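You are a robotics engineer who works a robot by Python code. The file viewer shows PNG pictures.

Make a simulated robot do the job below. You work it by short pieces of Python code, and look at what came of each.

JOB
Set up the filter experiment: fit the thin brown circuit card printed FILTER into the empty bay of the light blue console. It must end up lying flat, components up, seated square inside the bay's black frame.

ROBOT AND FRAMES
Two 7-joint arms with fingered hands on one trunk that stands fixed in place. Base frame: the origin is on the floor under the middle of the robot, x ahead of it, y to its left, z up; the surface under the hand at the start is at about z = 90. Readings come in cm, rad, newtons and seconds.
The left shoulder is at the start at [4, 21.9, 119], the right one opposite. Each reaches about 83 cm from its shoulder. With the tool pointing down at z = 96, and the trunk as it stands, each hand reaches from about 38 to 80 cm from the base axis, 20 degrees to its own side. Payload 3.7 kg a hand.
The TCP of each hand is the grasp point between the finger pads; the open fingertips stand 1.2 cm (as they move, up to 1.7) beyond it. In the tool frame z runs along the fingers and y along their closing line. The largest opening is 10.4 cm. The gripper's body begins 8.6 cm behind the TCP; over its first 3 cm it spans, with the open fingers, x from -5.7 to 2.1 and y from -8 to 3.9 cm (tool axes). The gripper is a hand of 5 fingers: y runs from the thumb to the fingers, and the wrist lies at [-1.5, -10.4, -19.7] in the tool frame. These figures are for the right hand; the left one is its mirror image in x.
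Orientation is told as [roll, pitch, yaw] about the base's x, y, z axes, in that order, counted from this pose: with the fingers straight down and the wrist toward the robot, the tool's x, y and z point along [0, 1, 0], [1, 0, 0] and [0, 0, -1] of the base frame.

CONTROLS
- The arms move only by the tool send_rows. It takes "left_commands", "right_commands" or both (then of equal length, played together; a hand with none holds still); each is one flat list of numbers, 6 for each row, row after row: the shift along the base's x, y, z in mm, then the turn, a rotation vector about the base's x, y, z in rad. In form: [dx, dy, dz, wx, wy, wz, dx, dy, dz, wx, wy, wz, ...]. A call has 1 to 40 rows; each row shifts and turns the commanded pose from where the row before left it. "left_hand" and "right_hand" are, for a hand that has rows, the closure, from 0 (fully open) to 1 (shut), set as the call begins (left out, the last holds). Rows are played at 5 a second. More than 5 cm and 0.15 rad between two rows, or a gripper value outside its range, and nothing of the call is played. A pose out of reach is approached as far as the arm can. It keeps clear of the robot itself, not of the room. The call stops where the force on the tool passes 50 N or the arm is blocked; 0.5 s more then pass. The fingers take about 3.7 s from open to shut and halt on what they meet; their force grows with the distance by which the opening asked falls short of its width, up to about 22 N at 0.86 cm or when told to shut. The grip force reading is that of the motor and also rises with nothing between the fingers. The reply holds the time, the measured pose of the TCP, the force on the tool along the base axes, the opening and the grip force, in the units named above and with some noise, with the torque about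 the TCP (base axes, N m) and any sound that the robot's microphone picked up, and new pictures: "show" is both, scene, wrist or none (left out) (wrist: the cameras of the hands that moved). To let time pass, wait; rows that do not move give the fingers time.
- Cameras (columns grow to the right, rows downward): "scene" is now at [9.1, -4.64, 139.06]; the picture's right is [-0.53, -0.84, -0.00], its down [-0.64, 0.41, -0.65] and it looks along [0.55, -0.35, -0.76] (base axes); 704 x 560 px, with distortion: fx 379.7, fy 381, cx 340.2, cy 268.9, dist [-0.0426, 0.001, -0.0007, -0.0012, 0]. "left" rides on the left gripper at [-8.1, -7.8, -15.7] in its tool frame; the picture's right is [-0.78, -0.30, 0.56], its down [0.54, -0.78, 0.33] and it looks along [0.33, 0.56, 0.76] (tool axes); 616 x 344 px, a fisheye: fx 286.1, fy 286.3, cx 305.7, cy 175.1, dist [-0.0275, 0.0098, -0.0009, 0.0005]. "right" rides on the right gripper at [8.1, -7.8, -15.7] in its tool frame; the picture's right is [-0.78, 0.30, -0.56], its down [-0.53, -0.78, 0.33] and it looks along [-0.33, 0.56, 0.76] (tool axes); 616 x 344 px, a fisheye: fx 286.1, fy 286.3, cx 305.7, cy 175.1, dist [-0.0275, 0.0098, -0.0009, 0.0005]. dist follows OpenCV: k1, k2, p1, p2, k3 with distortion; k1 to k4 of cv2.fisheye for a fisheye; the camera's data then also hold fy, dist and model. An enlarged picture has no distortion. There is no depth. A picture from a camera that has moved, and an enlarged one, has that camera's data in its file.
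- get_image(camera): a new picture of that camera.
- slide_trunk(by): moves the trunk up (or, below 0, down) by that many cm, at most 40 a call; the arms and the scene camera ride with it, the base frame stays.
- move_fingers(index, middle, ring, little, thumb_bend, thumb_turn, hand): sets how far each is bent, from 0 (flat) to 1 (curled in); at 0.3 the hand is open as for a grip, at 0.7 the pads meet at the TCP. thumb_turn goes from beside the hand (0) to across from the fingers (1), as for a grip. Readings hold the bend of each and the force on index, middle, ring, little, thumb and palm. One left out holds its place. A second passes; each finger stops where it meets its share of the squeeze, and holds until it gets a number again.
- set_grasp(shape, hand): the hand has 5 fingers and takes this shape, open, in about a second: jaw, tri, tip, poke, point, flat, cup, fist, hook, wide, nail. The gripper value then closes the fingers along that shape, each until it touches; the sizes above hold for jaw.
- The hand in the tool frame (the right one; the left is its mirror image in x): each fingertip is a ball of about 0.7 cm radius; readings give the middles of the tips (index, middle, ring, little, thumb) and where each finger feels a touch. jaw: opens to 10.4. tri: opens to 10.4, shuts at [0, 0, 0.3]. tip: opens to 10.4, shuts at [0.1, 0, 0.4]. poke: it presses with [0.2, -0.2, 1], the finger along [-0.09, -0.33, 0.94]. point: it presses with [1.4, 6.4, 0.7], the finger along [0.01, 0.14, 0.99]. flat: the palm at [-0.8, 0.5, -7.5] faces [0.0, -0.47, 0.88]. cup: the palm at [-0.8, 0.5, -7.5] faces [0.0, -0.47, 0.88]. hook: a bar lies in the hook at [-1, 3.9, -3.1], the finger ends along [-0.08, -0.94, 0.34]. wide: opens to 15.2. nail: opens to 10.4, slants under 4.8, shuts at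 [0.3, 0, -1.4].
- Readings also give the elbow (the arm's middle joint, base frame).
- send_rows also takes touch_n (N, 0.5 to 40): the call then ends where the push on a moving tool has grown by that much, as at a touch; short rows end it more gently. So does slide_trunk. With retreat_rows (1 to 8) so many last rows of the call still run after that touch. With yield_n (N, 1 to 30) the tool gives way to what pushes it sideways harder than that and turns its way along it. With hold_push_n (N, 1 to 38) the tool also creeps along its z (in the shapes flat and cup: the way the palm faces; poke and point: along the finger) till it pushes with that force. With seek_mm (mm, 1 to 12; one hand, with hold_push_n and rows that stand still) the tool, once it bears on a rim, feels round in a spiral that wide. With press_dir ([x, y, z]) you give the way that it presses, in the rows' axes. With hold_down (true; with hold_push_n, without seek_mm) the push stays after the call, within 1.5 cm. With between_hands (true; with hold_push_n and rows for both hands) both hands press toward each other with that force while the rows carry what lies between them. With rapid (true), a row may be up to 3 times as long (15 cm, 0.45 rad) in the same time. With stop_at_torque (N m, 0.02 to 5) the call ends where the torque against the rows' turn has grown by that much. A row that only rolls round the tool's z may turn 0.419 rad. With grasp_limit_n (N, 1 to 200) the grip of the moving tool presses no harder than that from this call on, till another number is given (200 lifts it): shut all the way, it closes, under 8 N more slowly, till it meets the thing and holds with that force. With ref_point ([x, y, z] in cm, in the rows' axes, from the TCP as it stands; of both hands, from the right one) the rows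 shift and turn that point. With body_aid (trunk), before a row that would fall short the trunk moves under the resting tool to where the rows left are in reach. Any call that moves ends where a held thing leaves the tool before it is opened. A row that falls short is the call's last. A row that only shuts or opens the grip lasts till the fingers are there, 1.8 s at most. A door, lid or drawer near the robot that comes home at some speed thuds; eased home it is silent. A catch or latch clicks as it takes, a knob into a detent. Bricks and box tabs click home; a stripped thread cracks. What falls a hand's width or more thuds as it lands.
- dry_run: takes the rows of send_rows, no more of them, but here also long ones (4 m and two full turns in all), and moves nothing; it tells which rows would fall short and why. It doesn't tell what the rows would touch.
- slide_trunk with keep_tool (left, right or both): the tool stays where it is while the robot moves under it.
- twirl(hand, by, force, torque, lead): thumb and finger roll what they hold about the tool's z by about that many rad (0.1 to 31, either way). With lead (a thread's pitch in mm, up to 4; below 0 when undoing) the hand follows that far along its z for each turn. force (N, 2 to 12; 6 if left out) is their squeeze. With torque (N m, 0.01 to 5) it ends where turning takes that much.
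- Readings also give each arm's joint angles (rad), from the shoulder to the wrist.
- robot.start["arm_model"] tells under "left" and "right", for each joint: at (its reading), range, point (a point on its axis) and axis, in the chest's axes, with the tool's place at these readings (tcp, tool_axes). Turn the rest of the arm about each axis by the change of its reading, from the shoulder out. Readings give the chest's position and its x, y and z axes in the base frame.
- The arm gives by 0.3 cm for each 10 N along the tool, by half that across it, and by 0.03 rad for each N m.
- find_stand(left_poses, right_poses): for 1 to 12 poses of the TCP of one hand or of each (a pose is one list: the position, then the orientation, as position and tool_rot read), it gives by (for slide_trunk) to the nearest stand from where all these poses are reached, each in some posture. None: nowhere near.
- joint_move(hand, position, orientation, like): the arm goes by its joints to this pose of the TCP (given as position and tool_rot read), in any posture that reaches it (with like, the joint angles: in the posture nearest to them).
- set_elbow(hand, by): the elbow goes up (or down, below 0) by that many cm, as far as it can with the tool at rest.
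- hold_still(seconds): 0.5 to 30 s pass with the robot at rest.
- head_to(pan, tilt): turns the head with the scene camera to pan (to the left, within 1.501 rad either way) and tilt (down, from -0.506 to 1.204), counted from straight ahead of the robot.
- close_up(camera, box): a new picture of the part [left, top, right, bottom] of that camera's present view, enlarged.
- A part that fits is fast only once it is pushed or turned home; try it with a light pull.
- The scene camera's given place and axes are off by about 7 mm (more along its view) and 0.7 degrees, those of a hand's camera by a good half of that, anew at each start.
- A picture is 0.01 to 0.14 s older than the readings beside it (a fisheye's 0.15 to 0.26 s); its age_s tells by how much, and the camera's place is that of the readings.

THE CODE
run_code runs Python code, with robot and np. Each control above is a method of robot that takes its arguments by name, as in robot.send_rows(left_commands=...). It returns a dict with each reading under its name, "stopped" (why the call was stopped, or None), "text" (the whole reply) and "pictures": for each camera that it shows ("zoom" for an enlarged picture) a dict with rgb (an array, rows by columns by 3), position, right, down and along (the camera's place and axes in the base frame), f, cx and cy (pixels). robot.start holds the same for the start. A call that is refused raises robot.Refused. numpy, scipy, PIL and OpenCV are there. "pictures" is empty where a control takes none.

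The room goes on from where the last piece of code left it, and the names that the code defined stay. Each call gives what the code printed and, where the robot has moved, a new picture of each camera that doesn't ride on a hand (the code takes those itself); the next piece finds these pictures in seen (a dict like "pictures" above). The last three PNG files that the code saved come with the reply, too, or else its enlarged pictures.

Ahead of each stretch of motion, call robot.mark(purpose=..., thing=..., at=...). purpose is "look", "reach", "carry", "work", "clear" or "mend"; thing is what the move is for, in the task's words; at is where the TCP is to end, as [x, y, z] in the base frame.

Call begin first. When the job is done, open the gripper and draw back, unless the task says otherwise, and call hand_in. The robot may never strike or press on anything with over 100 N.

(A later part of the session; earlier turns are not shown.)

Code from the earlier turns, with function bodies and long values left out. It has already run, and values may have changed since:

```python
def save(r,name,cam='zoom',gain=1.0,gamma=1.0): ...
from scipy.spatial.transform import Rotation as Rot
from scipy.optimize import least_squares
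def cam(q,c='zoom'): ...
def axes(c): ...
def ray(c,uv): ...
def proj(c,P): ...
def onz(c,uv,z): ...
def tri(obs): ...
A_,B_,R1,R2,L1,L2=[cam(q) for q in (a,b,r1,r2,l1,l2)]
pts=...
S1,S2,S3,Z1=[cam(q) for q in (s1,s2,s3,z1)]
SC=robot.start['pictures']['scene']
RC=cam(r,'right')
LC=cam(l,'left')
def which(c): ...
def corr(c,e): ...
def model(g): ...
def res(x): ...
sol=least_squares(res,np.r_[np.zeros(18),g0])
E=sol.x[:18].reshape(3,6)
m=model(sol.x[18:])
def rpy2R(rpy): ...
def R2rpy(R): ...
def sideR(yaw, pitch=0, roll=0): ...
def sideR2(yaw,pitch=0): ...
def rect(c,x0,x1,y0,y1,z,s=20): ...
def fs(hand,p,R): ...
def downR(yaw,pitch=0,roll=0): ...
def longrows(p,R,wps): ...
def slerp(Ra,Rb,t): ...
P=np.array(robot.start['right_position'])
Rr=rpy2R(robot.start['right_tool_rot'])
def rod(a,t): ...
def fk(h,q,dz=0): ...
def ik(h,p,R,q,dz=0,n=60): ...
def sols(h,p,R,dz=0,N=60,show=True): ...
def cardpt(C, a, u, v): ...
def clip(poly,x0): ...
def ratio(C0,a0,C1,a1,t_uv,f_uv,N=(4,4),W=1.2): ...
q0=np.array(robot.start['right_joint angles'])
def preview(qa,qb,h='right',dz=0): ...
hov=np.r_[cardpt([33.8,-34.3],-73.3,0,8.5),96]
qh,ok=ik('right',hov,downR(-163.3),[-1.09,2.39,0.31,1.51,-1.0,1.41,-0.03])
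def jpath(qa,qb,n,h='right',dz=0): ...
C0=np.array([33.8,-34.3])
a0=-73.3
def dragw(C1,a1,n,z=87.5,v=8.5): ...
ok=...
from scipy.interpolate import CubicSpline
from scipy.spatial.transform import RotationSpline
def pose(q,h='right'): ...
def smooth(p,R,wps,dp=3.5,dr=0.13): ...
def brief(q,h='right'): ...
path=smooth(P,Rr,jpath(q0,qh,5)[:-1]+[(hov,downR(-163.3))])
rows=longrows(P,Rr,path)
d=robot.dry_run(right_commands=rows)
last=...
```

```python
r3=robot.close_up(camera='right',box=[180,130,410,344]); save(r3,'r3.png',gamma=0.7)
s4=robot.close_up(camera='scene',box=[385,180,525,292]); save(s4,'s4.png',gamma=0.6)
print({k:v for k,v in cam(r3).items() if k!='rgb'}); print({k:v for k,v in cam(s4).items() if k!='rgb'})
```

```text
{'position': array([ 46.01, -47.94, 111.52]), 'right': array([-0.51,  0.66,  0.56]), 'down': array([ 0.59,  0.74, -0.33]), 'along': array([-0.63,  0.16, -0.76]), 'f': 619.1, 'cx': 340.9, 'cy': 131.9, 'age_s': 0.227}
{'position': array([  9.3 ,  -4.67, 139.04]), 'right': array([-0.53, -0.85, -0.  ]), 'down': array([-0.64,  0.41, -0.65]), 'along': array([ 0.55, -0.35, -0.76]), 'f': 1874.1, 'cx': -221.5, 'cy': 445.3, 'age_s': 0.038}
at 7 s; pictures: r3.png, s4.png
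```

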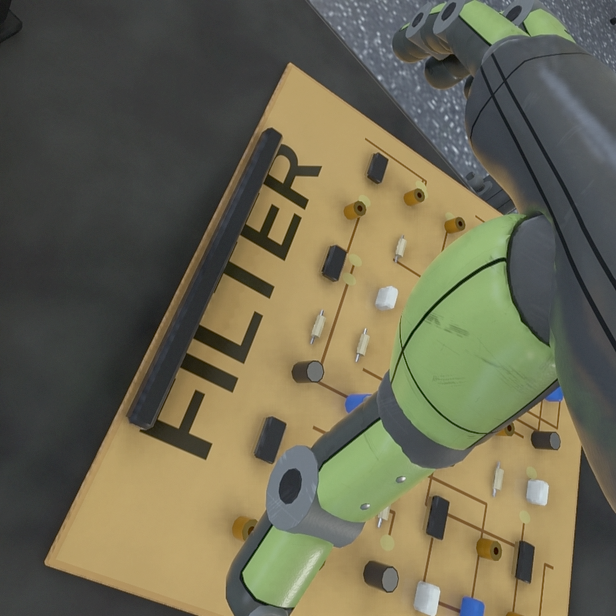

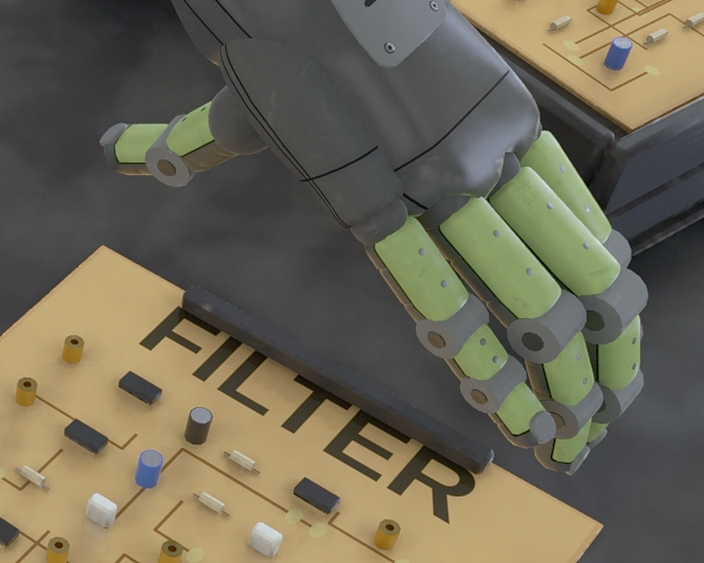

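```python
R3,S4=cam(r3),cam(s4)
for c,i in ((A_,0),(B_,0),(S1,0),(S2,0),(S3,0),(Z1,0),(SC,0),(S4,0),(R1,1),(R2,1),(RC,1),(R3,1),(L1,2),(L2,2),(LC,2)): c['id']=i
which=lambda c:c['id']
pts['c_TL']+=[(R3,(50,565))]; pts['c_TR']+=[(R3,(290,63))]
def tips(q,h='right'):
    p_,R_=pose(q,h); return np.array(q[h+'_fingertips'])@R_.T+p_
T=tips(last); print(T, proj(corr(S4,E[0]),T), proj(corr(R3,E[1]),T))
known=[(S4,(120,148),T[4],5),(S4,(532,425),T[3],5),(S4,(560,452),T[2],5)]
extra=lambda g:[]
def res(x):
    E=x[:18].reshape(3,6); m=model(x[18:]); out=[]
    for k,v in pts.items():
        for c,uv in v: out+=list((proj(corr(c,E[which(c)]),m[k])[0]-uv)/1.3)
    for c,uv,X,s_ in known: out+=list((proj(corr(c,E[which(c)]),X)[0]-uv)/s_)
    out+=extra(x[18:])
    for i,(sp,sr) in enumerate([(0.5,0.008),(0.25,0.0045),(0.25,0.0045)]): out+=list(E[i,:3]/sp)+list(E[i,3:]/sr)
    return np.array(out)
def BA():
    global sol,E,m
    sol=least_squares(res,sol.x); E=sol.x[:18].reshape(3,6)
    print(sol.cost, E[:,:3], np.degrees(E[:,3:]))
    sd=np.sqrt(np.diag(np.linalg.inv(sol.jac.T@sol.jac)))
    print([(n,round(float(v),3),round(float(s_),3)) for n,v,s_ in zip('cx,cy,cz,ca,cw,cd,ox,oy,oa,W,zb,xt,zt,sx1,sw,sz1,sx2,sz2,bx,bw,bz,fx,fw,fz'.split(','),sol.x[18:],sd[18:])])
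    m=model(sol.x[18:])
    for k in m: print(k,m[k])
    print(np.round(sol.fun,1))
BA()
cc=lambda c:corr(c,E[c['id']])
for c,uv in [(S3,(60,550)),(S3,(700,138)),(R1,(0,343)),(R1,(450,549)),(R3,(308,0)),(R3,(450,162))]: print(onz(cc(c),uv,sol.x[20]-0.25))
```

```text
[[ 28.47 -45.36  97.48]
 [ 27.77 -43.77  97.3 ]
 [ 27.28 -42.2   97.66]
 [ 27.49 -40.18  99.64]
 [ 44.18 -39.93  97.6 ]] [[611.63 357.62]
 [590.22 397.88]
 [569.08 422.  ]
 [535.09 399.3 ]
 [133.45 123.34]] [[424.87  30.6 ]
 [457.08  56.08]
 [495.16  76.74]
 [569.34  99.8 ]
 [278.28 580.22]]
27.53367874233659 [[-0.32 -0.01  0.68]
 [-0.01 -0.34 -0.39]
 [ 0.16 -0.15 -0.68]] [[-0.11  0.   -0.4 ]
 [ 0.09 -0.1   0.29]
 [ 0.21  0.25 -0.29]]
[('cx', 33.813, 0.048), ('cy', -34.392, 0.048), ('cz', 90.013, 0.134), ('ca', -1.28, 0.003), ('cw', 19.876, 0.087), ('cd', 21.914, 0.086), ('ox', 54.247, 0.206), ('oy', -13.646, 0.107), ('oa', -0.001, 0.003), ('W', 26.563, 0.153), ('zb', 91.578, 0.257), ('xt', 1.444, 0.117), ('zt', 98.261, 0.224), ('sx1', 26.674, 0.418), ('sw', 22.908, 0.199), ('sz1', 103.247, 0.319), ('sx2', 36.898, 0.537), ('sz2', 103.298, 0.346), ('bx', 24.847, 0.412), ('bw', 20.731, 0.194), ('bz', 98.659, 0.351), ('fx', 1.684, 0.169), ('fw', 20.707, 0.144), ('fz', 98.196, 0.241)]
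c_TL [ 46.48 -42.04  90.01]
c_TR [ 27.44 -47.74  90.01]
c_BR [ 21.15 -26.75  90.01]
c_BL [ 40.19 -21.04  90.01]
fl_bot [54.26 -0.36 91.58]
fr_bot [ 54.24 -26.93  91.58]
fl_top [55.7  -0.37 98.26]
fr_top [ 55.68 -26.93  98.26]
sc1 [ 80.93  -2.21 103.25]
sc2 [ 80.91 -25.12 103.25]
sc3 [ 91.14 -25.13 103.3 ]
sc4 [ 91.15  -2.22 103.3 ]
bay_bl [79.1  -3.3  98.66]
bay_br [ 79.09 -24.03  98.66]
bar_l [55.94 -3.29 98.2 ]
bar_r [ 55.92 -24.    98.2 ]
[ 0.2  0.2 -0.2  0.4 -0.1  0.3 -0.6  0.3 -1.  -0.3  0.1 -0.8  1.1 -0.6 -0.   1.5  0.1 -0.2  0.4 -0.7  0.7 -0.5 -0.4  0.   0.6 -0.2 -0.  -0.1 -0.4
 -0.5  0.  -0.4 -0.3  0.6 -0.4 -0.3  0.2 -0.  -0.6 -0.6 -0.   0.5 -0.6 -0.7 -0.2  0.1 -0.3  0.3  0.5  0.7  0.5  0.1  0.2  0.2 -0.  -0.3  0.1 -0.4
 -0.3  0.2  0.3 -0.4 -0.2  0.3  0.2 -0.1  0.  -0.3 -0.   0.1 -0.5  0.  -0.4 -0.1  0.1 -0.2 -0.5  0.2 -0.8 -0.2 -0.3 -0.   0.2 -0.2  0.2  0.6  1.2
  0.8  1.  -0.8  0.4  2.2 -0.8 -0.7  1.   1.1 -0.7 -1.   1.3 -0.9 -0.9 -0.3  0.3 -1.4 -0.6 -0.   1.4 -0.2  0.  -0.9 -0.  -1.4 -1.6  0.3 -0.4  1.1
  0.7 -0.6 -2.7  0.8  1.  -1.1]
[ 23.01 -20.96  89.76]
[ 23.03 -41.34  89.76]
[ 23.11 -19.24  89.76]
[ 23.19 -44.83  89.76]
[ 23.71 -49.43  89.76]
[ 23.66 -38.32  89.76]
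at 7 s; pictures: none, as the robot has not moved
```

```python
C0=np.array([33.81,-34.39]); a0=-73.3
tilt=Rot.from_rotvec([-0.012,0,0]).as_matrix()
Rd=downR(a0-90)@tilt; pd=np.r_[cardpt(C0,a0,0,9.0),90.6]
print(np.array(last['right_fingertips'])@Rd.T+pd)
p_,R_=pose(last)
q=robot.send_rows(right_commands=longrows(p_,R_,smooth(p_,R_,[(pd,Rd)],dp=2.0)))
last=robot.send_rows(right_commands=[0,0,-2.5,0,0,0]*8,touch_n=2.5,show='wrist'); brief(last); print(tips(last))
save(last,'w.png','right',gamma=0.7)
s5=robot.close_up(camera='scene',box=[380,195,520,307]); save(s5,'s4.png',gamma=0.6)
```

```text
[[ 28.74 -45.95  92.19]
 [ 28.03 -44.35  92.01]
 [ 27.56 -42.77  92.37]
 [ 27.8  -40.75  94.33]
 [ 44.47 -40.58  92.09]]
t 10.7 stopped stopped in row 7 (right hand): the force on the tool changed by as much as was asked; the commanded pose now lies on the row's line, as far along as the tool got
   right_position [36.31, -42.89, 89.53]
   right_tool_rot [0.002, -0.005, -2.851]
   right_force [1.3, 0.8, 2.1]
   right_ft_torque [0.03, -0.14, -0.01]
   right_gripper_width 15.15
   right_grip_force 0.1
   right_shape wide
   right_bend [0.14, 0.16, 0.12, 0.0, 0.0, 1.0]
   right_finger forces [0.0, 0.0, 0.0, 0.0, 1.5, 0.2]
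   right_fingertips [[0.61, 8.2, -1.49], [-1.07, 8.38, -1.33], [-2.77, 8.42, -1.67], [-4.64, 7.63, -3.64], [-0.01, -8.41, -1.59]]
   right_touch [None, None, None, None, [0.0, -7.69, -1.16]]
   right_joint angles [-1.033, 2.368, 0.325, 1.574, -1.014, 1.443, 0.03]
   right_elbow [24.91, -43.73, 129.34]
  other: {"right joints allow a turn about the tool's z of": [6.109, -4.712], 'stopped in row 7 (right hand)': "the force on the tool changed by as much as was asked; the commanded pose now lies on the row's line, as far along as the tool got"} [0.26, -0.29, 118.99]
[[ 28.63 -45.82  91.06]
 [ 27.98 -44.26  90.9 ]
 [ 27.46 -42.64  91.24]
 [ 27.69 -40.62  93.2 ]
 [ 44.37 -40.47  91.08]]
at 11 s; pictures: scene, w.png, s4.png
```

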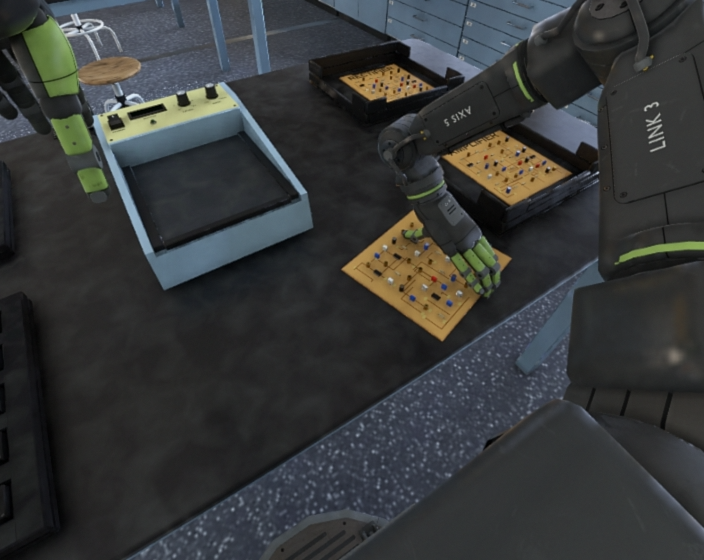

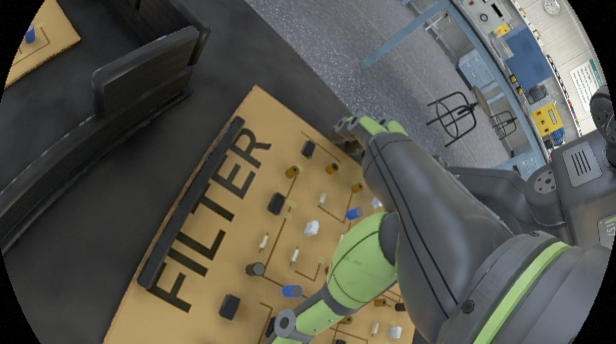

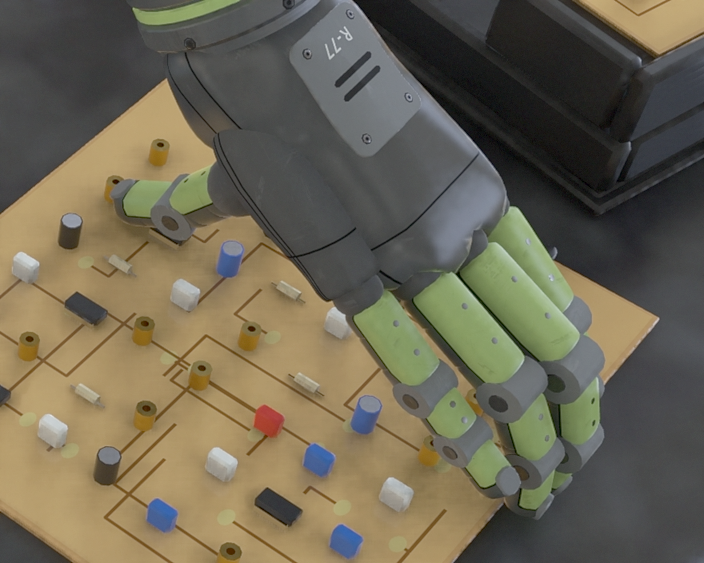

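```python
print(q['text'][:600]); print([k for k in q if k not in robot.start], q['right_force'], q['right_finger forces'], q['right_position'])
s6=robot.close_up(camera='scene',box=[325,190,525,350]); save(s6,'s6.png',gamma=0.7)
r4=robot.close_up(camera='right',box=[95,70,410,344]); save(r4,'r4.png',gamma=0.7)
print(last['text'])
```

```text
time: 8.7
left_position: [42.69, -1.33, 122.34]
left_tool_rot: [0.002, 0.001, 0.0]
left_force: [0.0, 0.0, -0.1]
left_ft_torque: [0.02, -0.02, 0.01]
left_gripper_width: 10.37
left_grip_force: 0.2
left_shape: jaw
left_bend: [0.3, 0.3, 0.3, 0.3, 0.3, 0.97]
left_finger forces: [0.1, 0.0, 0.1, 0.0, 0.0, 0.0]
left_fingertips: [[-0.6, 5.81, 0.27], [1.17, 5.89, 0.34], [2.77, 6.07, 0.0], [4.23, 5.75, -1.95], [0.0, -5.87, 0.16]]
left_joint angles: [2.224, 0.293, -1.52, 1.747, 1.587, -1.621, 1.454]
left_elbow: [28.65, 29.42, 137.87]
right_position: [36.27, -42.9, 90.68]
right_tool_rot: [0.002, -0.009, -2
["right joints allow a turn about the tool's z of"] [-0.2, 0.0, 0.7] [0.0, 0.0, 0.0, 0.0, 0.0, 0.0] [36.27, -42.9, 90.68]
time: 10.7
left_position: [42.72, -1.34, 122.32]
left_tool_rot: [0.002, 0.001, 0.0]
left_force: [0.0, -0.1, -0.4]
left_ft_torque: [-0.03, 0.0, 0.01]
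left_gripper_width: 10.37
left_grip_force: 0.0
left_shape: jaw
left_bend: [0.3, 0.3, 0.3, 0.3, 0.3, 0.97]
left_finger forces: [0.0, 0.0, 0.0, 0.0, 0.0, 0.1]
left_fingertips: [[-0.6, 5.81, 0.27], [1.17, 5.89, 0.34], [2.77, 6.07, 0.0], [4.23, 5.75, -1.95], [0.0, -5.87, 0.16]]
left_joint angles: [2.224, 0.291, -1.52, 1.745, 1.587, -1.621, 1.454]
left_elbow: [28.52, 29.2, 137.61]
right_position: [36.31, -42.89, 89.53]
right_tool_rot: [0.002, -0.005, -2.851]
right_force: [1.3, 0.8, 2.1]
right_ft_torque: [0.03, -0.14, -0.01]
right_gripper_width: 15.15
right_grip_force: 0.1
right_shape: wide
right_bend: [0.14, 0.16, 0.12, 0.0, 0.0, 1.0]
right_finger forces: [0.0, 0.0, 0.0, 0.0, 1.5, 0.2]
right_fingertips: [[0.61, 8.2, -1.49], [-1.07, 8.38, -1.33], [-2.77, 8.42, -1.67], [-4.64, 7.63, -3.64], [-0.01, -8.41, -1.59]]
right_touch: [-, -, -, -, [0.0, -7.69, -1.16]]
right_joint angles: [-1.033, 2.368, 0.325, 1.574, -1.014, 1.443, 0.03]
right_elbow: [24.91, -43.73, 129.34]
right joints allow a turn about the tool's z of: [6.109, -4.712]
trunk travel left (down, up): [-42.7, 4.5]
chest position: [0.26, -0.29, 118.99]
chest axes: [[1.0, 0.0001, -0.0023], [-0.0001, 1.0, 0.0014], [0.0023, -0.0014, 1.0]]
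head pan, tilt: [-0.564, 0.864]
stopped in row 7 (right hand): the force on the tool changed by as much as was asked; the commanded pose now lies on the row's line, as far along as the tool got
at 11 s; pictures: s6.png, r4.png
```

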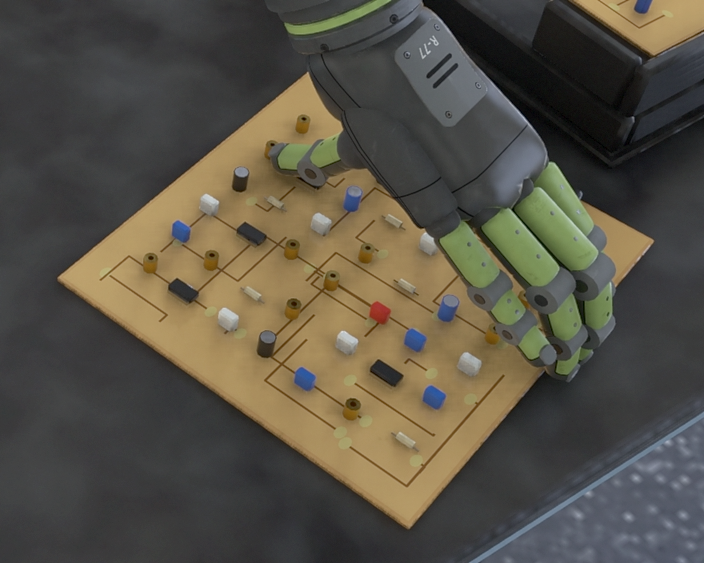

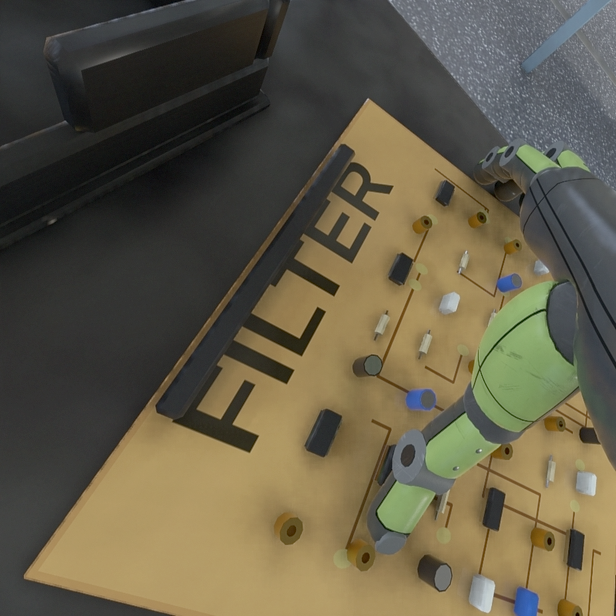

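```python
S6,R4=cam(s6),cam(r4); S6['id']=0; R4['id']=1
CU=dict(TL=(-10,11),TR=(10,11),BR=(10,-11),BL=(-10,-11))
def fitcard(obs,z=90.1,x0=(35,-35,-60)):
    W=[(onz(cc(c),uv,z)[:2],CU.get(k,k)) for c,uv,k in obs]
    s_=least_squares(lambda x:np.concatenate([cardpt(x[:2],x[2],*k)-w for w,k in W]),x0)
    print([w.round(2) for w,k in W],'fit',s_.x,'res',s_.fun); return s_.x
cp=fitcard([(S6,(57,279),'BL'),(S6,(409,526),'BR'),(S6,(654,241),'TR'),(R4,(368,99),'TR'),(R4,(28,580),'TL')])
print(tri([(cc(S6),(654,241)),(cc(R4),(368,99))]))
def touv(cp,X):
    a=np.radians(cp[2]); d=np.atleast_2d(X)[:,:2]-cp[:2]; return np.c_[d@[np.sin(a),-np.cos(a)],d@[np.cos(a),np.sin(a)]]
print(touv(cp,tips(last)))
print('tray corner',tri([(cc(S6),(612,165)),(cc(R4),(270,105))]), onz(cc(R4),(0,250),89.9))
```

```text
[array([ 44.34, -26.63]), array([ 25.25, -31.92]), array([ 30.88, -53.03]), array([ 31.27, -52.83]), array([ 50.22, -47.59])] fit [ 37.73 -39.74 -74.44] res [ 0.07  0.16 -0.1   0.09  0.17  0.   -0.23 -0.19  0.09 -0.07]
(array([ 30.97, -53.01,  89.93]), [0.14, 0.14])
[[10.39  3.41]
 [10.6   1.74]
 [10.67  0.04]
 [ 9.91 -1.85]
 [-6.2   2.48]]
tray corner (array([ 35.76, -55.06,  90.04]), [0.24, 0.24]) [ 45.86 -54.7   89.9 ]
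at 11 s; pictures: none, as the robot has not moved
```

```python
C0=cp[:2].copy(); a0=cp[2]
Rd=downR(a0-90)@tilt; pd=np.r_[cardpt(C0,a0,0,9.0),90.4]
p_,R_=pose(last)
robot.mark(purpose='mend',thing='FILTER circuit card',at=[float(pd[0]),float(pd[1]),89.4])
path=smooth(p_,R_,[(p_+[0.1,-0.15,1.4],R_),(np.r_[(p_[:2]+pd[:2])/2,91.8],slerp(R_,Rd,.5)),(pd+[-0.15,0.2,0.7],Rd),(pd,Rd)],dp=1.3)
print([w[0].round(1) for w in path])
last=robot.send_rows(right_commands=longrows(p_,R_,path)); brief(last)
s6=robot.close_up(camera='scene',box=[325,190,525,350]); save(s6,'s6.png',gamma=0.7)
r4=robot.close_up(camera='right',box=[200,90,410,344]); save(r4,'r4.png',gamma=0.7)
```

```text
[array([ 36.3, -42.9,  90. ]), array([ 36.4, -43. ,  90.9]), array([ 37. , -43.8,  91.6]), array([ 37.7, -44.8,  91.8]), array([ 38.4, -45.8,  91.8]), array([ 39. , -46.8,  91.8]), array([ 39.7, -47.8,  91.6]), array([ 40.1, -48.3,  90.9]), array([ 40.1, -48.4,  90.4])]
t 13.0 stopped None
   right_position [40.09, -48.45, 90.18]
   right_tool_rot [0.0, -0.019, -2.869]
   right_force [0.3, 0.8, -0.5]
   right_ft_torque [0.04, 0.02, -0.01]
   right_gripper_width 15.15
   right_grip_force 0.0
   right_shape wide
   right_bend [0.14, 0.16, 0.12, 0.0, 0.0, 1.0]
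   right_finger forces [0.0, 0.1, 0.0, 0.1, 0.0, 0.1]
   right_fingertips [[0.61, 8.2, -1.49], [-1.07, 8.38, -1.33], [-2.77, 8.42, -1.67], [-4.61, 7.8, -3.76], [-0.01, -8.45, -1.48]]
   right_joint angles [-1.14, 2.391, 0.34, 1.253, -0.977, 1.541, -0.19]
   right_elbow [26.18, -42.94, 127.44]
  other: {"right joints allow a turn about the tool's z of": [0.349, -4.712]} [0.25, -0.32, 118.99]
at 13 s; pictures: scene, s6.png, r4.png
```

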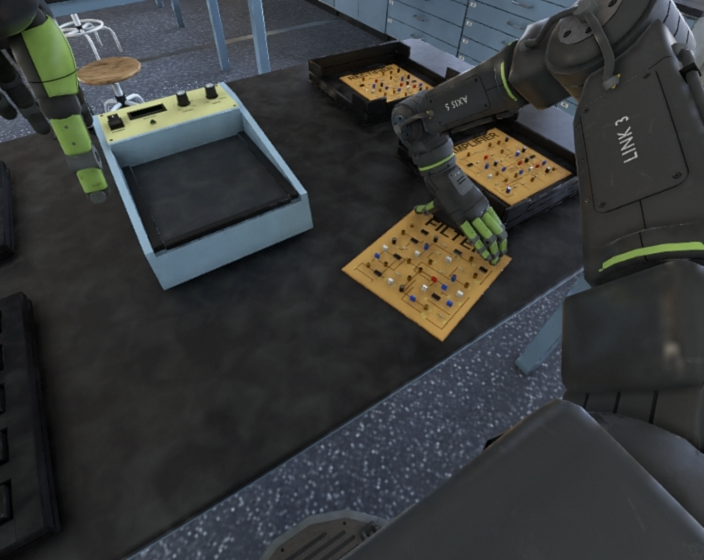

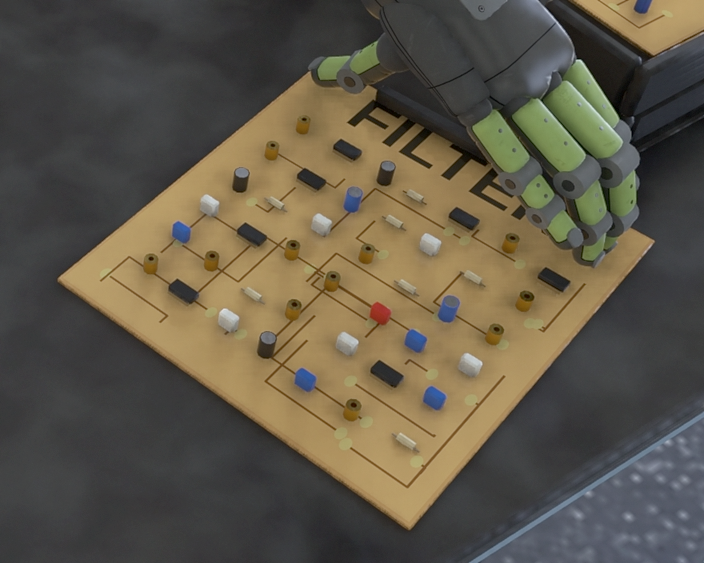

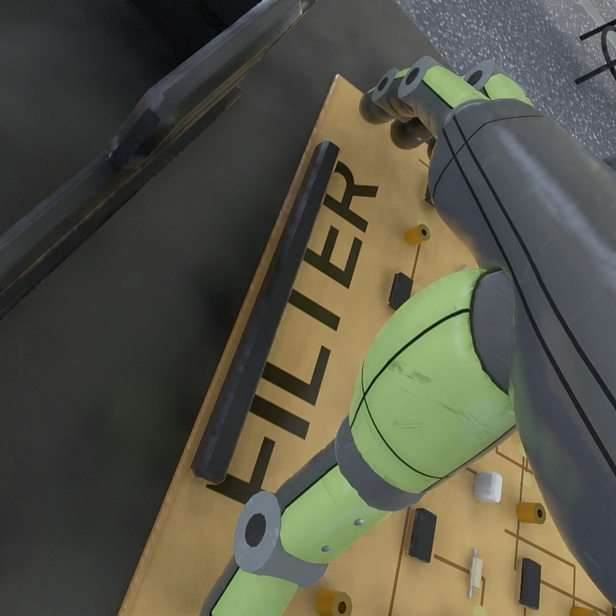

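```python
tilt=Rot.from_rotvec([-0.009,0,0]).as_matrix()
Rd=downR(a0-90)@tilt
p_,R_=pose(last); w=Rot.from_matrix(Rd@R_.T).as_rotvec()/2
robot.mark(purpose='reach',thing='FILTER circuit card',at=[40.1,-48.4,89.4])
last=robot.send_rows(right_commands=[0,0,-2.5,*map(float,w)]*2+[0,0,-2,0,0,0]*5,touch_n=3); brief(last); print(tips(last), touv(cp,tips(last)))
p_,R_=pose(last)
def dragpath(C1,a1,n):
    w=np.ones(n); w[[0,-1]]=0.4; w[[1,-2]]=0.75; ts=np.cumsum(w)/w.sum(); uv=touv(cp,p_)[0]; out=[]
    for t in ts:
        C=C0+(np.array(C1)-C0)*t; a=a0+(a1-a0)*t
        out.append((np.r_[cardpt(C,a,*uv),p_[2]],Rot.from_euler('z',a-a0,degrees=True).as_matrix()@R_))
    return out
C1,a1=[29.5,-30.5],-3
print(ratio(C0,a0,C1,a1,(-8.3,9),(8.3,8.3)))
print([cardpt(C0+(np.array(C1)-C0)*t,a0+(a1-a0)*t,10,11).round(1) for t in np.linspace(0,1,8)])
path=dragpath(C1,a1,22)
print(robot.dry_run(right_commands=longrows(p_,R_,path))['text'])
```

```text
t 14.6 stopped stopped in row 6 (right hand): the force on the tool changed by as much as was asked; the commanded pose now lies on the row's line, as far along as the tool got
   right_position [40.17, -48.46, 89.57]
   right_tool_rot [0.0, -0.007, -2.869]
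   right_force [1.4, -0.7, 2.0]
   right_ft_torque [-0.03, 0.04, 0.03]
   right_gripper_width 15.19
   right_grip_force 0.1
   right_shape wide
   right_bend [0.14, 0.16, 0.12, 0.0, 0.0, 1.0]
   right_finger forces [0.0, 0.9, 0.1, 0.1, 0.3, 0.0]
   right_fingertips [[0.61, 8.2, -1.49], [-1.12, 8.29, -1.27], [-2.77, 8.42, -1.67], [-4.61, 7.8, -3.76], [-0.06, -8.36, -1.51]]
   right_touch [None, [-0.93, 8.75, -0.64], None, None, None]
   right_joint angles [-1.145, 2.388, 0.34, 1.26, -0.981, 1.52, -0.187]
   right_elbow [26.18, -43.15, 126.89]
  other: {"right joints allow a turn about the tool's z of": [0.175, -4.712], 'stopped in row 6 (right hand)': "the force on the tool changed by as much as was asked; the commanded pose now lies on the row's line, as far along as the tool got"} [0.26, -0.32, 118.98]
[[ 32.45 -51.25  91.12]
 [ 31.89 -49.61  90.9 ]
 [ 31.33 -48.06  91.3 ]
 [ 31.44 -46.11  93.38]
 [ 48.22 -46.15  91.02]] [[ 8.18  9.67]
 [ 8.27  7.94]
 [ 8.4   6.29]
 [ 7.76  4.45]
 [-8.38  8.98]]
[1.73 1.68 1.61 1.45 1.29]
[array([ 31., -53.]), array([ 32.3, -52.7]), array([ 33.7, -51.9]), array([ 35.2, -50.6]), array([ 36.7, -48.9]), array([ 38. , -46.7]), array([ 39.1, -44.1]), array([ 40. , -41.1])]
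every row is in reach
right fingertips at the last pose, as now bent (base frame): [[38.7, -39.2, 91.0], [37.0, -39.2, 90.9], [35.3, -39.2, 91.3], [33.5, -38.3, 93.3], [38.9, -22.5, 91.0]]
at 15 s; pictures: scene
```

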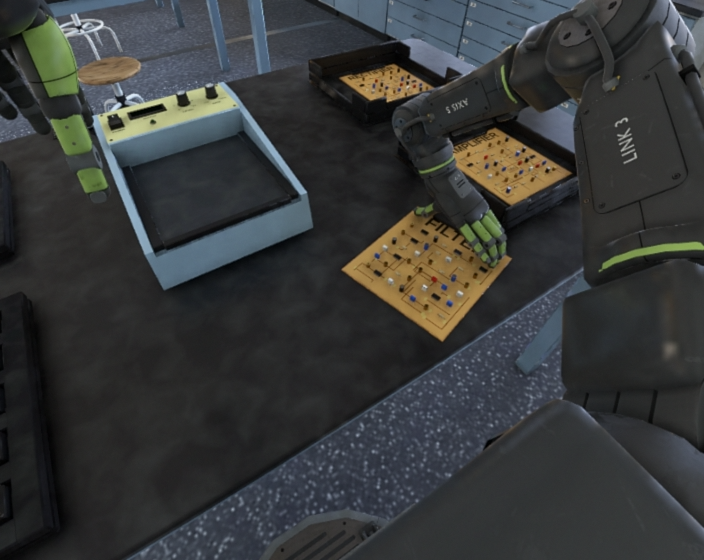

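```python
rows=longrows(p_,R_,path); pD,RD=p_.copy(),R_.copy()
robot.mark(purpose='work',thing='FILTER circuit card',at=[float(v) for v in path[-1][0]])
last=robot.send_rows(right_commands=[0.]*12+rows[:6*8],hold_push_n=8,press_dir=[0,0,-1]); brief(last)
s6=robot.close_up(camera='scene',box=[290,190,530,382]); save(s6,'s6.png',gamma=0.7)
print(path[7][0],R2rpy(path[7][1]))
```

```text
t 17.1 stopped None
   right_position [40.77, -43.39, 89.36]
   right_tool_rot [0.0, -0.016, -2.442]
   right_force [-0.3, -1.6, 9.6]
   right_ft_torque [-0.04, 0.2, -0.26]
   right_gripper_width 15.18
   right_grip_force 0.1
   right_shape wide
   right_bend [0.14, 0.15, 0.12, 0.0, 0.0, 1.0]
   right_finger forces [0.0, 5.4, 0.1, 0.1, 3.5, 0.0]
   right_fingertips [[0.61, 8.2, -1.49], [-1.14, 8.5, -1.37], [-2.77, 8.42, -1.67], [-4.61, 7.8, -3.76], [-0.06, -8.47, -1.56]]
   right_touch [None, [-0.91, 8.84, -0.65], None, None, [-0.12, -8.44, -1.01]]
   right_joint angles [-1.079, 2.484, 0.337, 1.525, -1.166, 1.403, -0.25]
   right_elbow [27.52, -40.57, 129.21]
  other: {"right joints allow a turn about the tool's z of": [0.873, -4.363]} [0.17, -0.18, 118.88]
[ 40.75 -43.34  89.57] [ 0.   -0.01 -2.43]
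at 17 s; pictures: scene, s6.png
```

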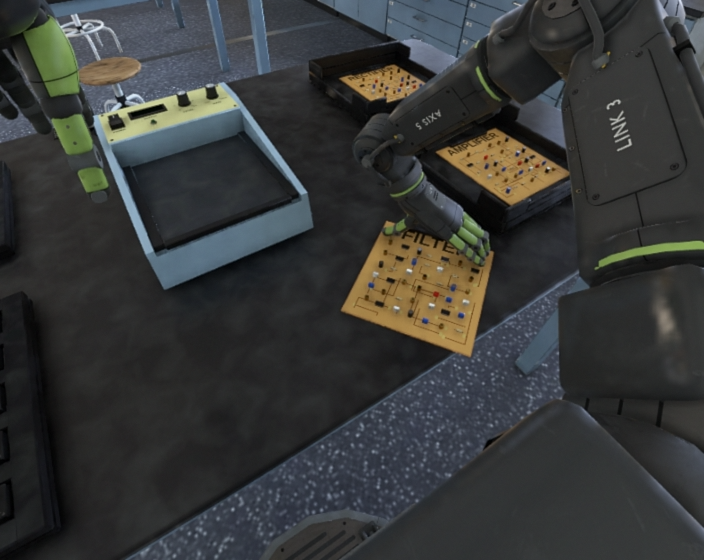

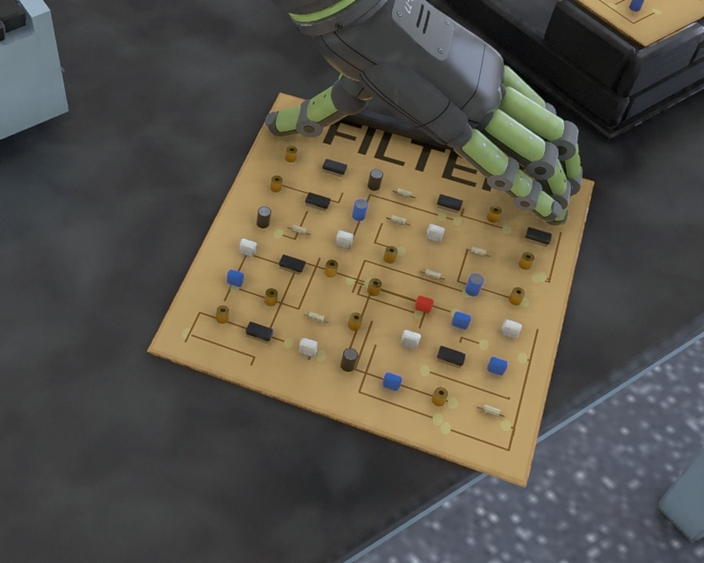

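```python
S6=cam(s6); S6['id']=0
cp2=fitcard([(S6,(147,350),'BL'),(S6,(526,484),'BR'),(S6,(595,181),'TR'),(S6,(279,92),'TL')])
print(touv(cp2,tips(last)), np.degrees(last['right_tool_rot'][2])+90)
```

```text
[array([ 37.44, -22.15]), array([ 21.14, -33.63]), array([ 33.57, -51.63]), array([ 49.97, -40.1 ])] fit [ 35.53 -36.88 -55.07] res [-0.01  0.02 -0.11  0.04  0.06  0.01  0.06 -0.07]
[[ 7.52  9.68]
 [ 7.98  7.96]
 [ 8.04  6.33]
 [ 7.55  4.44]
 [-9.02  7.52]] -49.91629357094703
at 17 s; pictures: none, as the robot has not moved
```

```python
cp=cp2; C0=cp[:2].copy(); a0=cp[2]; p_,R_=pose(last)
C1,a1=[29.6,-29.5],-6
print(ratio(C0,a0,C1,a1,(-9,7.5),(8,8),N=(5.5,4.5)))
path=dragpath(C1,a1,16)
path=[(a_,b_@Rot.from_rotvec([0.012*min(1,(i+1)/2),0,0]).as_matrix()) for i,(a_,b_) in enumerate(path)]
rows=longrows(p_,R_,path); d=robot.dry_run(right_commands=rows); print(d['text'])
if d['text'].startswith('every'):
    robot.mark(purpose='work',thing='FILTER circuit card',at=[float(v) for v in path[-1][0]])
    last=robot.send_rows(right_commands=rows,hold_push_n=9,press_dir=[0,0,-1]); brief(last)
    s6=robot.close_up(camera='scene',box=[280,220,520,412]); save(s6,'s6.png',gamma=0.7)
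```

```text
[1.55 1.5  1.44 1.28 1.22]
every row is in reach
right fingertips at the last pose, as now bent (base frame): [[38.5, -38.0, 90.4], [36.8, -38.1, 90.4], [35.1, -38.1, 90.7], [33.3, -37.4, 92.7], [38.0, -21.3, 90.7]]
t 20.8 stopped None
   right_position [37.96, -29.93, 89.57]
   right_tool_rot [-0.002, -0.011, -1.581]
   right_force [1.2, -1.4, 7.5]
   right_ft_torque [-0.41, 0.05, -0.08]
   right_gripper_width 15.1
   right_grip_force 0.0
   right_shape wide
   right_bend [0.14, 0.16, 0.12, 0.0, 0.0, 1.0]
   right_finger forces [0.0, 6.6, 0.0, 0.0, 1.8, 0.0]
   right_fingertips [[0.61, 8.2, -1.49], [-1.11, 8.29, -1.28], [-2.77, 8.42, -1.67], [-4.61, 7.8, -3.76], [0.02, -8.36, -1.46]]
   right_touch [None, [-0.93, 8.71, -0.52], None, None, [-0.19, -8.07, -1.01]]
   right_joint angles [-1.072, 2.583, 0.559, 2.096, -1.674, 1.391, -0.188]
   right_elbow [29.1, -37.88, 130.65]
  other: {"right joints allow a turn about the tool's z of": [0.524, -3.316]} [0.17, -0.17, 118.88]
at 21 s; pictures: scene, s6.png
```

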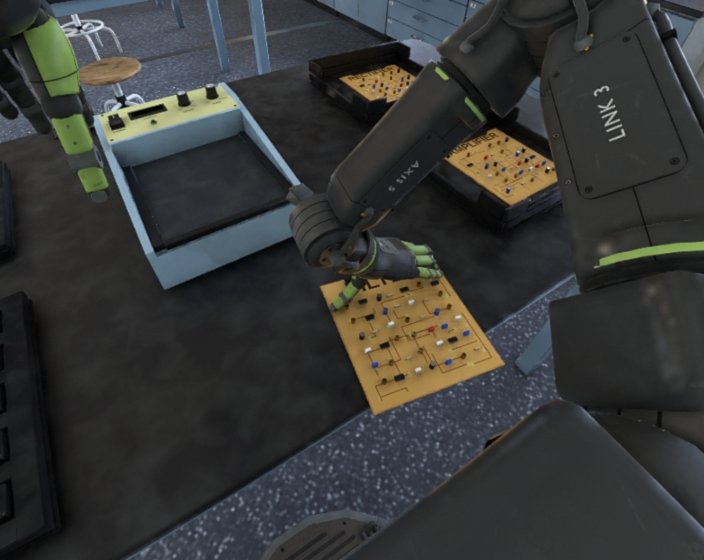

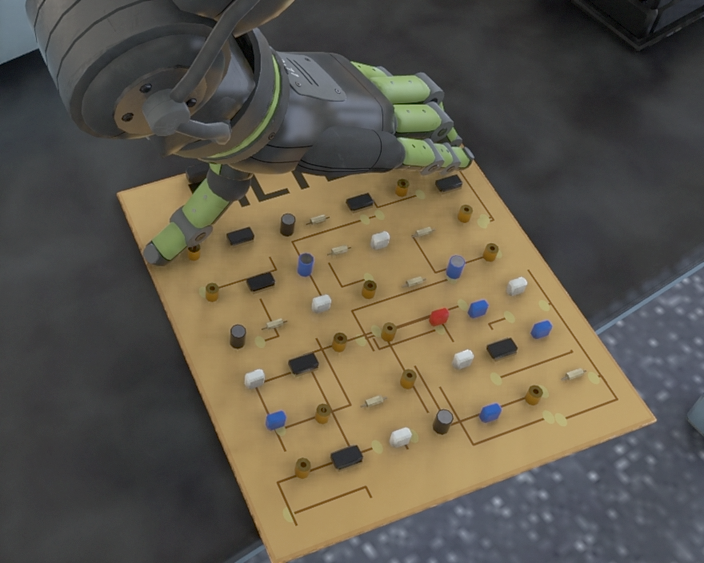

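```python
S6=cam(s6); S6['id']=0; sc=seen['scene']; sc['id']=0
cp=fitcard([(S6,(117,193),'TL'),(S6,(656,420),'BR'),(sc,(374,415),'BL')],z=90.25,x0=(30,-30,-10))
print(touv(cp,tips(last)), {k:cardpt(cp,cp[2],*v) for k,v in CU.items()}, cardpt(cp,cp[2],3.7,-8.7))
r4=robot.get_image(camera='right'); save(r4,'r4.png','right',gamma=0.7)
```

```text
[array([ 43.  , -21.73]), array([ 17.63, -36.73]), array([ 21.64, -17.23])] fit [ 30.33 -29.24 -11.73] res [ 0.14  0.05 -0.1  -0.07 -0.04  0.02]
[[ 7.04  9.79]
 [ 7.46  8.12]
 [ 7.9   6.52]
 [ 7.63  4.59]
 [-9.1   6.01]] {'TL': array([ 43.14, -21.68]), 'TR': array([ 39.07, -41.27]), 'BR': array([ 17.53, -36.79]), 'BL': array([ 21.6 , -17.21])} [ 21.06 -31.09]
at 21 s; pictures: r4.png
```

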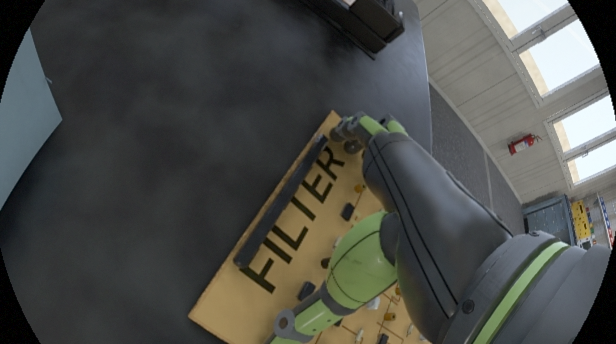

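```python
p_,R_=pose(last); qn=np.array(last['right_joint angles'])
HB=np.array([[x,y,z] for x in(-5.8,2.4) for y,z in((-7,1.7),(7.4,1.7),(7.4,-5),(3.9,-12),(-8,-12))]+[[8.1+dx,-7.8+dy,-15.7+dz] for dx in(-2.5,2.5) for dy in(-2.5,2.5) for dz in(-2.5,2.5)])
def clear(p,R,xe=16):
    X=HB@R.T+p; k=X[:,0]>xe
    return round(float(X[k,2].min()-91.2),1) if k.any() else None
def plan(shift,yaw,dbg=False):
    c2=cp+np.r_[shift,0]; G=np.r_[cardpt(c2,c2[2],3.85,-9.0),90.15]; RG=sideR(yaw,0)
    e=p_+np.r_[shift,0]; pre=G-6*RG[:,2]
    qu,_=ik('right',e+[0,0,4],R_,qn); qp,ok=ik('right',pre+[0,0,5],RG,[-0.6,1.87,-1.2,2.3,-1.4,-1.2,-0.6])
    jp=jpath(qu,qp,4)
    sw=[(e+[-0.3,-0.5,3.5],R_),(np.array([31,-37,97.]),jp[0][1]),(np.array([24,-39.5,99.]),jp[1][1]),(np.array([17,-40,99.]),jp[2][1]),(pre+[-0.5,-2,3.5],RG),(pre+[1,0,0],RG)]
    w=[(e,R_)]+sw+[(G,RG),(G+[3,-1,5],sideR(yaw+5,-10)),([40,-33,102],sideR(22,-15)),([49,-18,104],sideR(22,-15)),([52,-17.5,99],sideR(22))]
    print(shift,yaw,G,qp,ok,[clear(*x) for x in sw]); print('   ',robot.dry_run(right_commands=longrows(p_,R_,w))['text'].split('\n')[0])
    return sw,G,RG
for sh,yw in(([-1.2,0],12),([-1.2,-2.5],12),([-1.2,-2.5],18)): plan(sh,yw)
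```

```text
[-1.2, 0] 12 [ 19.54 -31.18  90.15] [-0.75  1.84 -1.48  2.51 -1.68 -1.48 -0.85] False [0.1, 0.4, 0.3, -0.0, None, -8.5]
    right hand would fall short: row 6, 7, 8, 9, 10 (row 6: the arm would meet the robot's body; short by 2.0 cm and 0.14 rad; another posture of the arm reaches the last pose; with body_aid the robot looks for a place from which the rows are in reach)
[-1.2, -2.5] 12 [ 19.54 -33.68  90.15] [-0.75  1.91 -1.49  2.51 -1.69 -1.5  -0.73] True [0.1, 0.4, 0.3, -0.1, None, -8.5]
    right hand would fall short: row 6, 7 (row 6: the arm would meet the robot's body; short by 1.2 cm and 0.087 rad; another posture of the arm reaches the last pose; with body_aid the robot looks for a place from which the rows are in reach)
[-1.2, -2.5] 18 [ 19.54 -33.68  90.15] [-0.74  1.97 -1.48  2.45 -1.76 -1.46 -0.66] True [0.1, 0.6, 0.5, -0.0, None, -8.5]
    every row is in reach
at 21 s; pictures: scene
```

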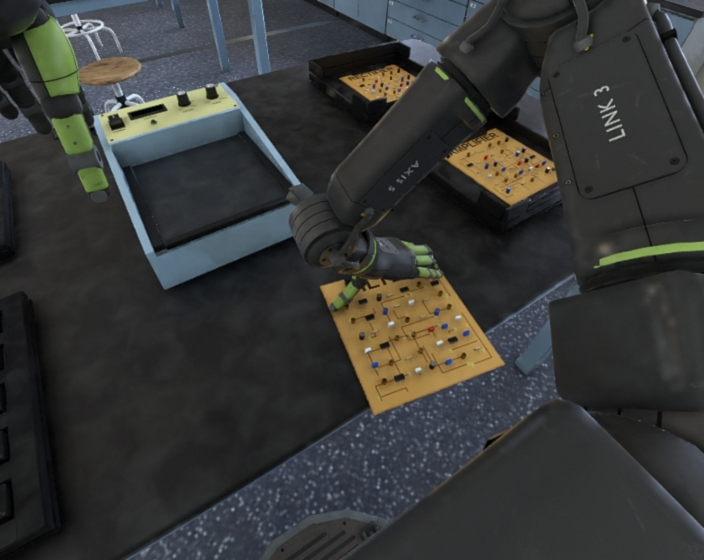

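```python
e=p_+[-0.9,-3.0,0]; Re=Rot.from_euler('z',3,degrees=True).as_matrix()@R_@Rot.from_rotvec([0.006,0,0]).as_matrix()
robot.mark(purpose='work',thing='FILTER circuit card',at=[float(v) for v in e])
last=robot.send_rows(right_commands=longrows(p_,R_,smooth(p_,R_,[(e,Re)],dp=1.0)),hold_push_n=8,press_dir=[0,0,-1]); brief(last)
s6=robot.close_up(camera='scene',box=[305,240,545,432]); save(s6,'s6.png',gamma=0.7)
```

```text
t 22.3 stopped None
   right_position [37.17, -32.66, 89.7]
   right_tool_rot [0.0, -0.01, -1.525]
   right_force [-0.1, 1.8, 7.1]
   right_ft_torque [-0.47, 0.04, -0.03]
   right_gripper_width 15.09
   right_grip_force 0.0
   right_shape wide
   right_bend [0.14, 0.17, 0.12, 0.0, 0.0, 1.0]
   right_finger forces [0.0, 5.8, 0.1, 0.0, 1.3, 0.0]
   right_fingertips [[0.61, 8.2, -1.49], [-0.99, 8.24, -1.22], [-2.77, 8.42, -1.67], [-4.61, 7.8, -3.76], [0.02, -8.36, -1.46]]
   right_touch [None, [-1.04, 8.48, -0.45], None, None, [-0.21, -7.31, -1.38]]
   right_joint angles [-1.018, 2.501, 0.478, 2.157, -1.773, 1.361, -0.241]
   right_elbow [26.66, -40.16, 131.2]
  other: {"right joints allow a turn about the tool's z of": [6.283, -3.316]} [0.24, -0.1, 118.94]
at 22 s; pictures: scene, s6.png
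```

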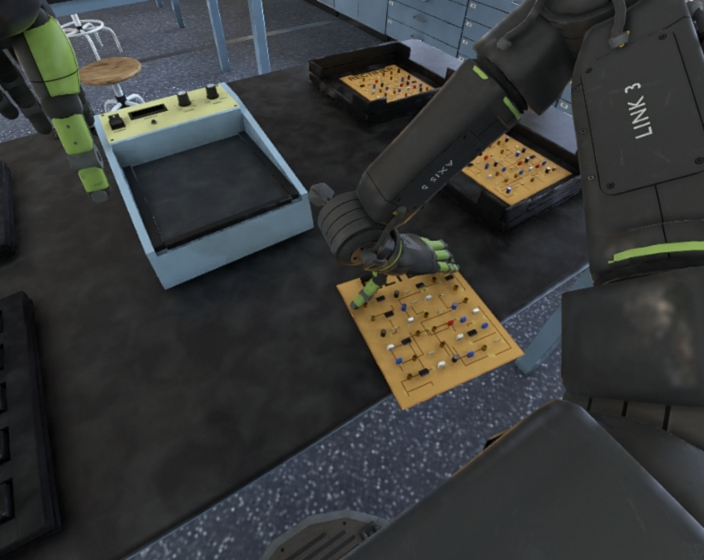

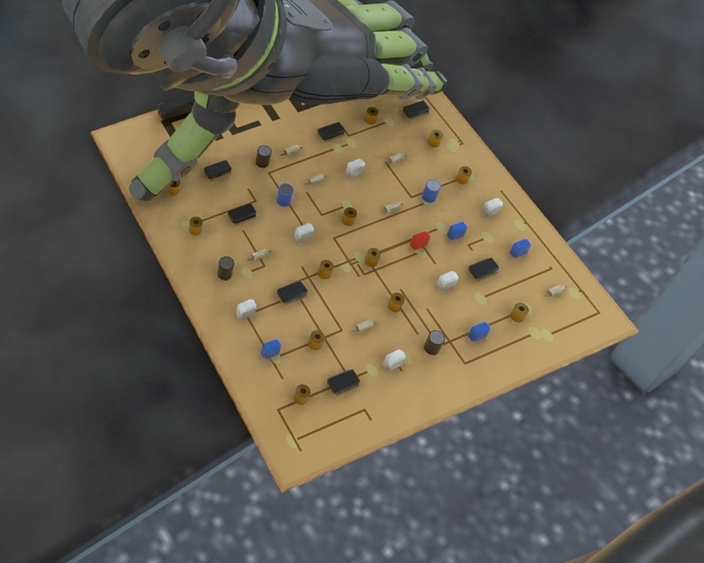

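```python
S6=cam(s6); S6['id']=0
cp=fitcard([(S6,(90,132),'TL'),(S6,(639,330),'BR'),(S6,(283,490),'BL')],z=90.25,x0=(30,-30,-10))
p_,R_=pose(last); qn=np.array(last['right_joint angles'])
G=np.r_[cardpt(cp,cp[2],3.85,-9.0),90.15]; RG=sideR(17,0); pre=G-5*RG[:,2]; print(G,pre,{k:cardpt(cp,cp[2],*v) for k,v in CU.items()})
qu,_=ik('right',p_+[0,0,4],R_,qn); qp,ok=ik('right',pre+[0,0,5],RG,[-0.6,1.87,-1.2,2.3,-1.4,-1.2,-0.6]); jp=jpath(qu,qp,4)
sw=[(p_+[0,0,2],R_),(p_+[-1.2,-1,5.5],slerp(R_,jp[0][1],0.25)),(np.array([31,-37.5,99.]),jp[0][1]),(np.array([24,-40.5,101.]),jp[1][1]),(np.array([17,-41,100.5]),jp[2][1]),(pre+[-1.3,-2.3,4.5],slerp(jp[2][1],RG,0.8)),(pre,RG)]
path=smooth(p_,R_,sw,dp=2.5,dr=0.12)
def gap(p,R):
    X=HB@R.T+p; uv=touv(cp,X)
    dc=np.linalg.norm(np.maximum(np.c_[np.abs(uv)-[10,11],np.abs(X[:,2]-90.6)-0.6],0),axis=1)
    dt=np.linalg.norm(np.maximum(np.c_[23.6-X[:,0],X[:,2]-90],0),axis=1)
    return round(float(dc.min()),1),round(float(dt.min()),1)
print([gap(*w) for w in path])
rows=longrows(p_,R_,path); print(len(path),robot.dry_run(right_commands=rows+longrows(pre,RG,[(G,RG)]))['text'])
```

```text
[array([ 41.78, -23.95]), array([ 17.21, -40.37]), array([ 20.24, -20.71])] fit [ 29.54 -32.19  -8.6 ] res [ 0.13  0.01 -0.04 -0.06 -0.09  0.06]
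[ 20.06 -34.65  90.15] [ 15.28 -36.11  90.15] {'TL': array([ 41.91, -23.94]), 'TR': array([ 38.92, -43.72]), 'BR': array([ 17.17, -40.43]), 'BL': array([ 20.16, -20.66])}
[(0.9, 0.0), (0.0, 0.8), (1.1, 2.3), (2.0, 3.2), (2.5, 3.7), (2.6, 3.8), (2.7, 3.8), (3.0, 3.8), (3.1, 3.7), (3.2, 3.7), (3.3, 3.7), (3.3, 3.7), (3.2, 3.9), (3.2, 4.5), (2.9, 5.2), (2.5, 5.8), (2.0, 6.4), (1.4, 6.8), (1.2, 7.2), (1.5, 7.6), (3.1, 7.5), (5.0, 6.9), (6.5, 6.3), (6.0, 6.0)]
24 right hand would fall short: row 24 (row 24: the arm would meet the robot's body; short by 0.9 cm and 0.017 rad; another posture of the arm reaches the last pose; with body_aid the robot looks for a place from which the rows are in reach)
right fingertips at the last pose, as now bent (base frame): [[19.0, -35.6, 81.3], [18.6, -34.0, 81.5], [17.7, -32.5, 81.2], [15.3, -31.3, 81.9], [18.4, -35.2, 98.0]]
at 22 s; pictures: scene
```

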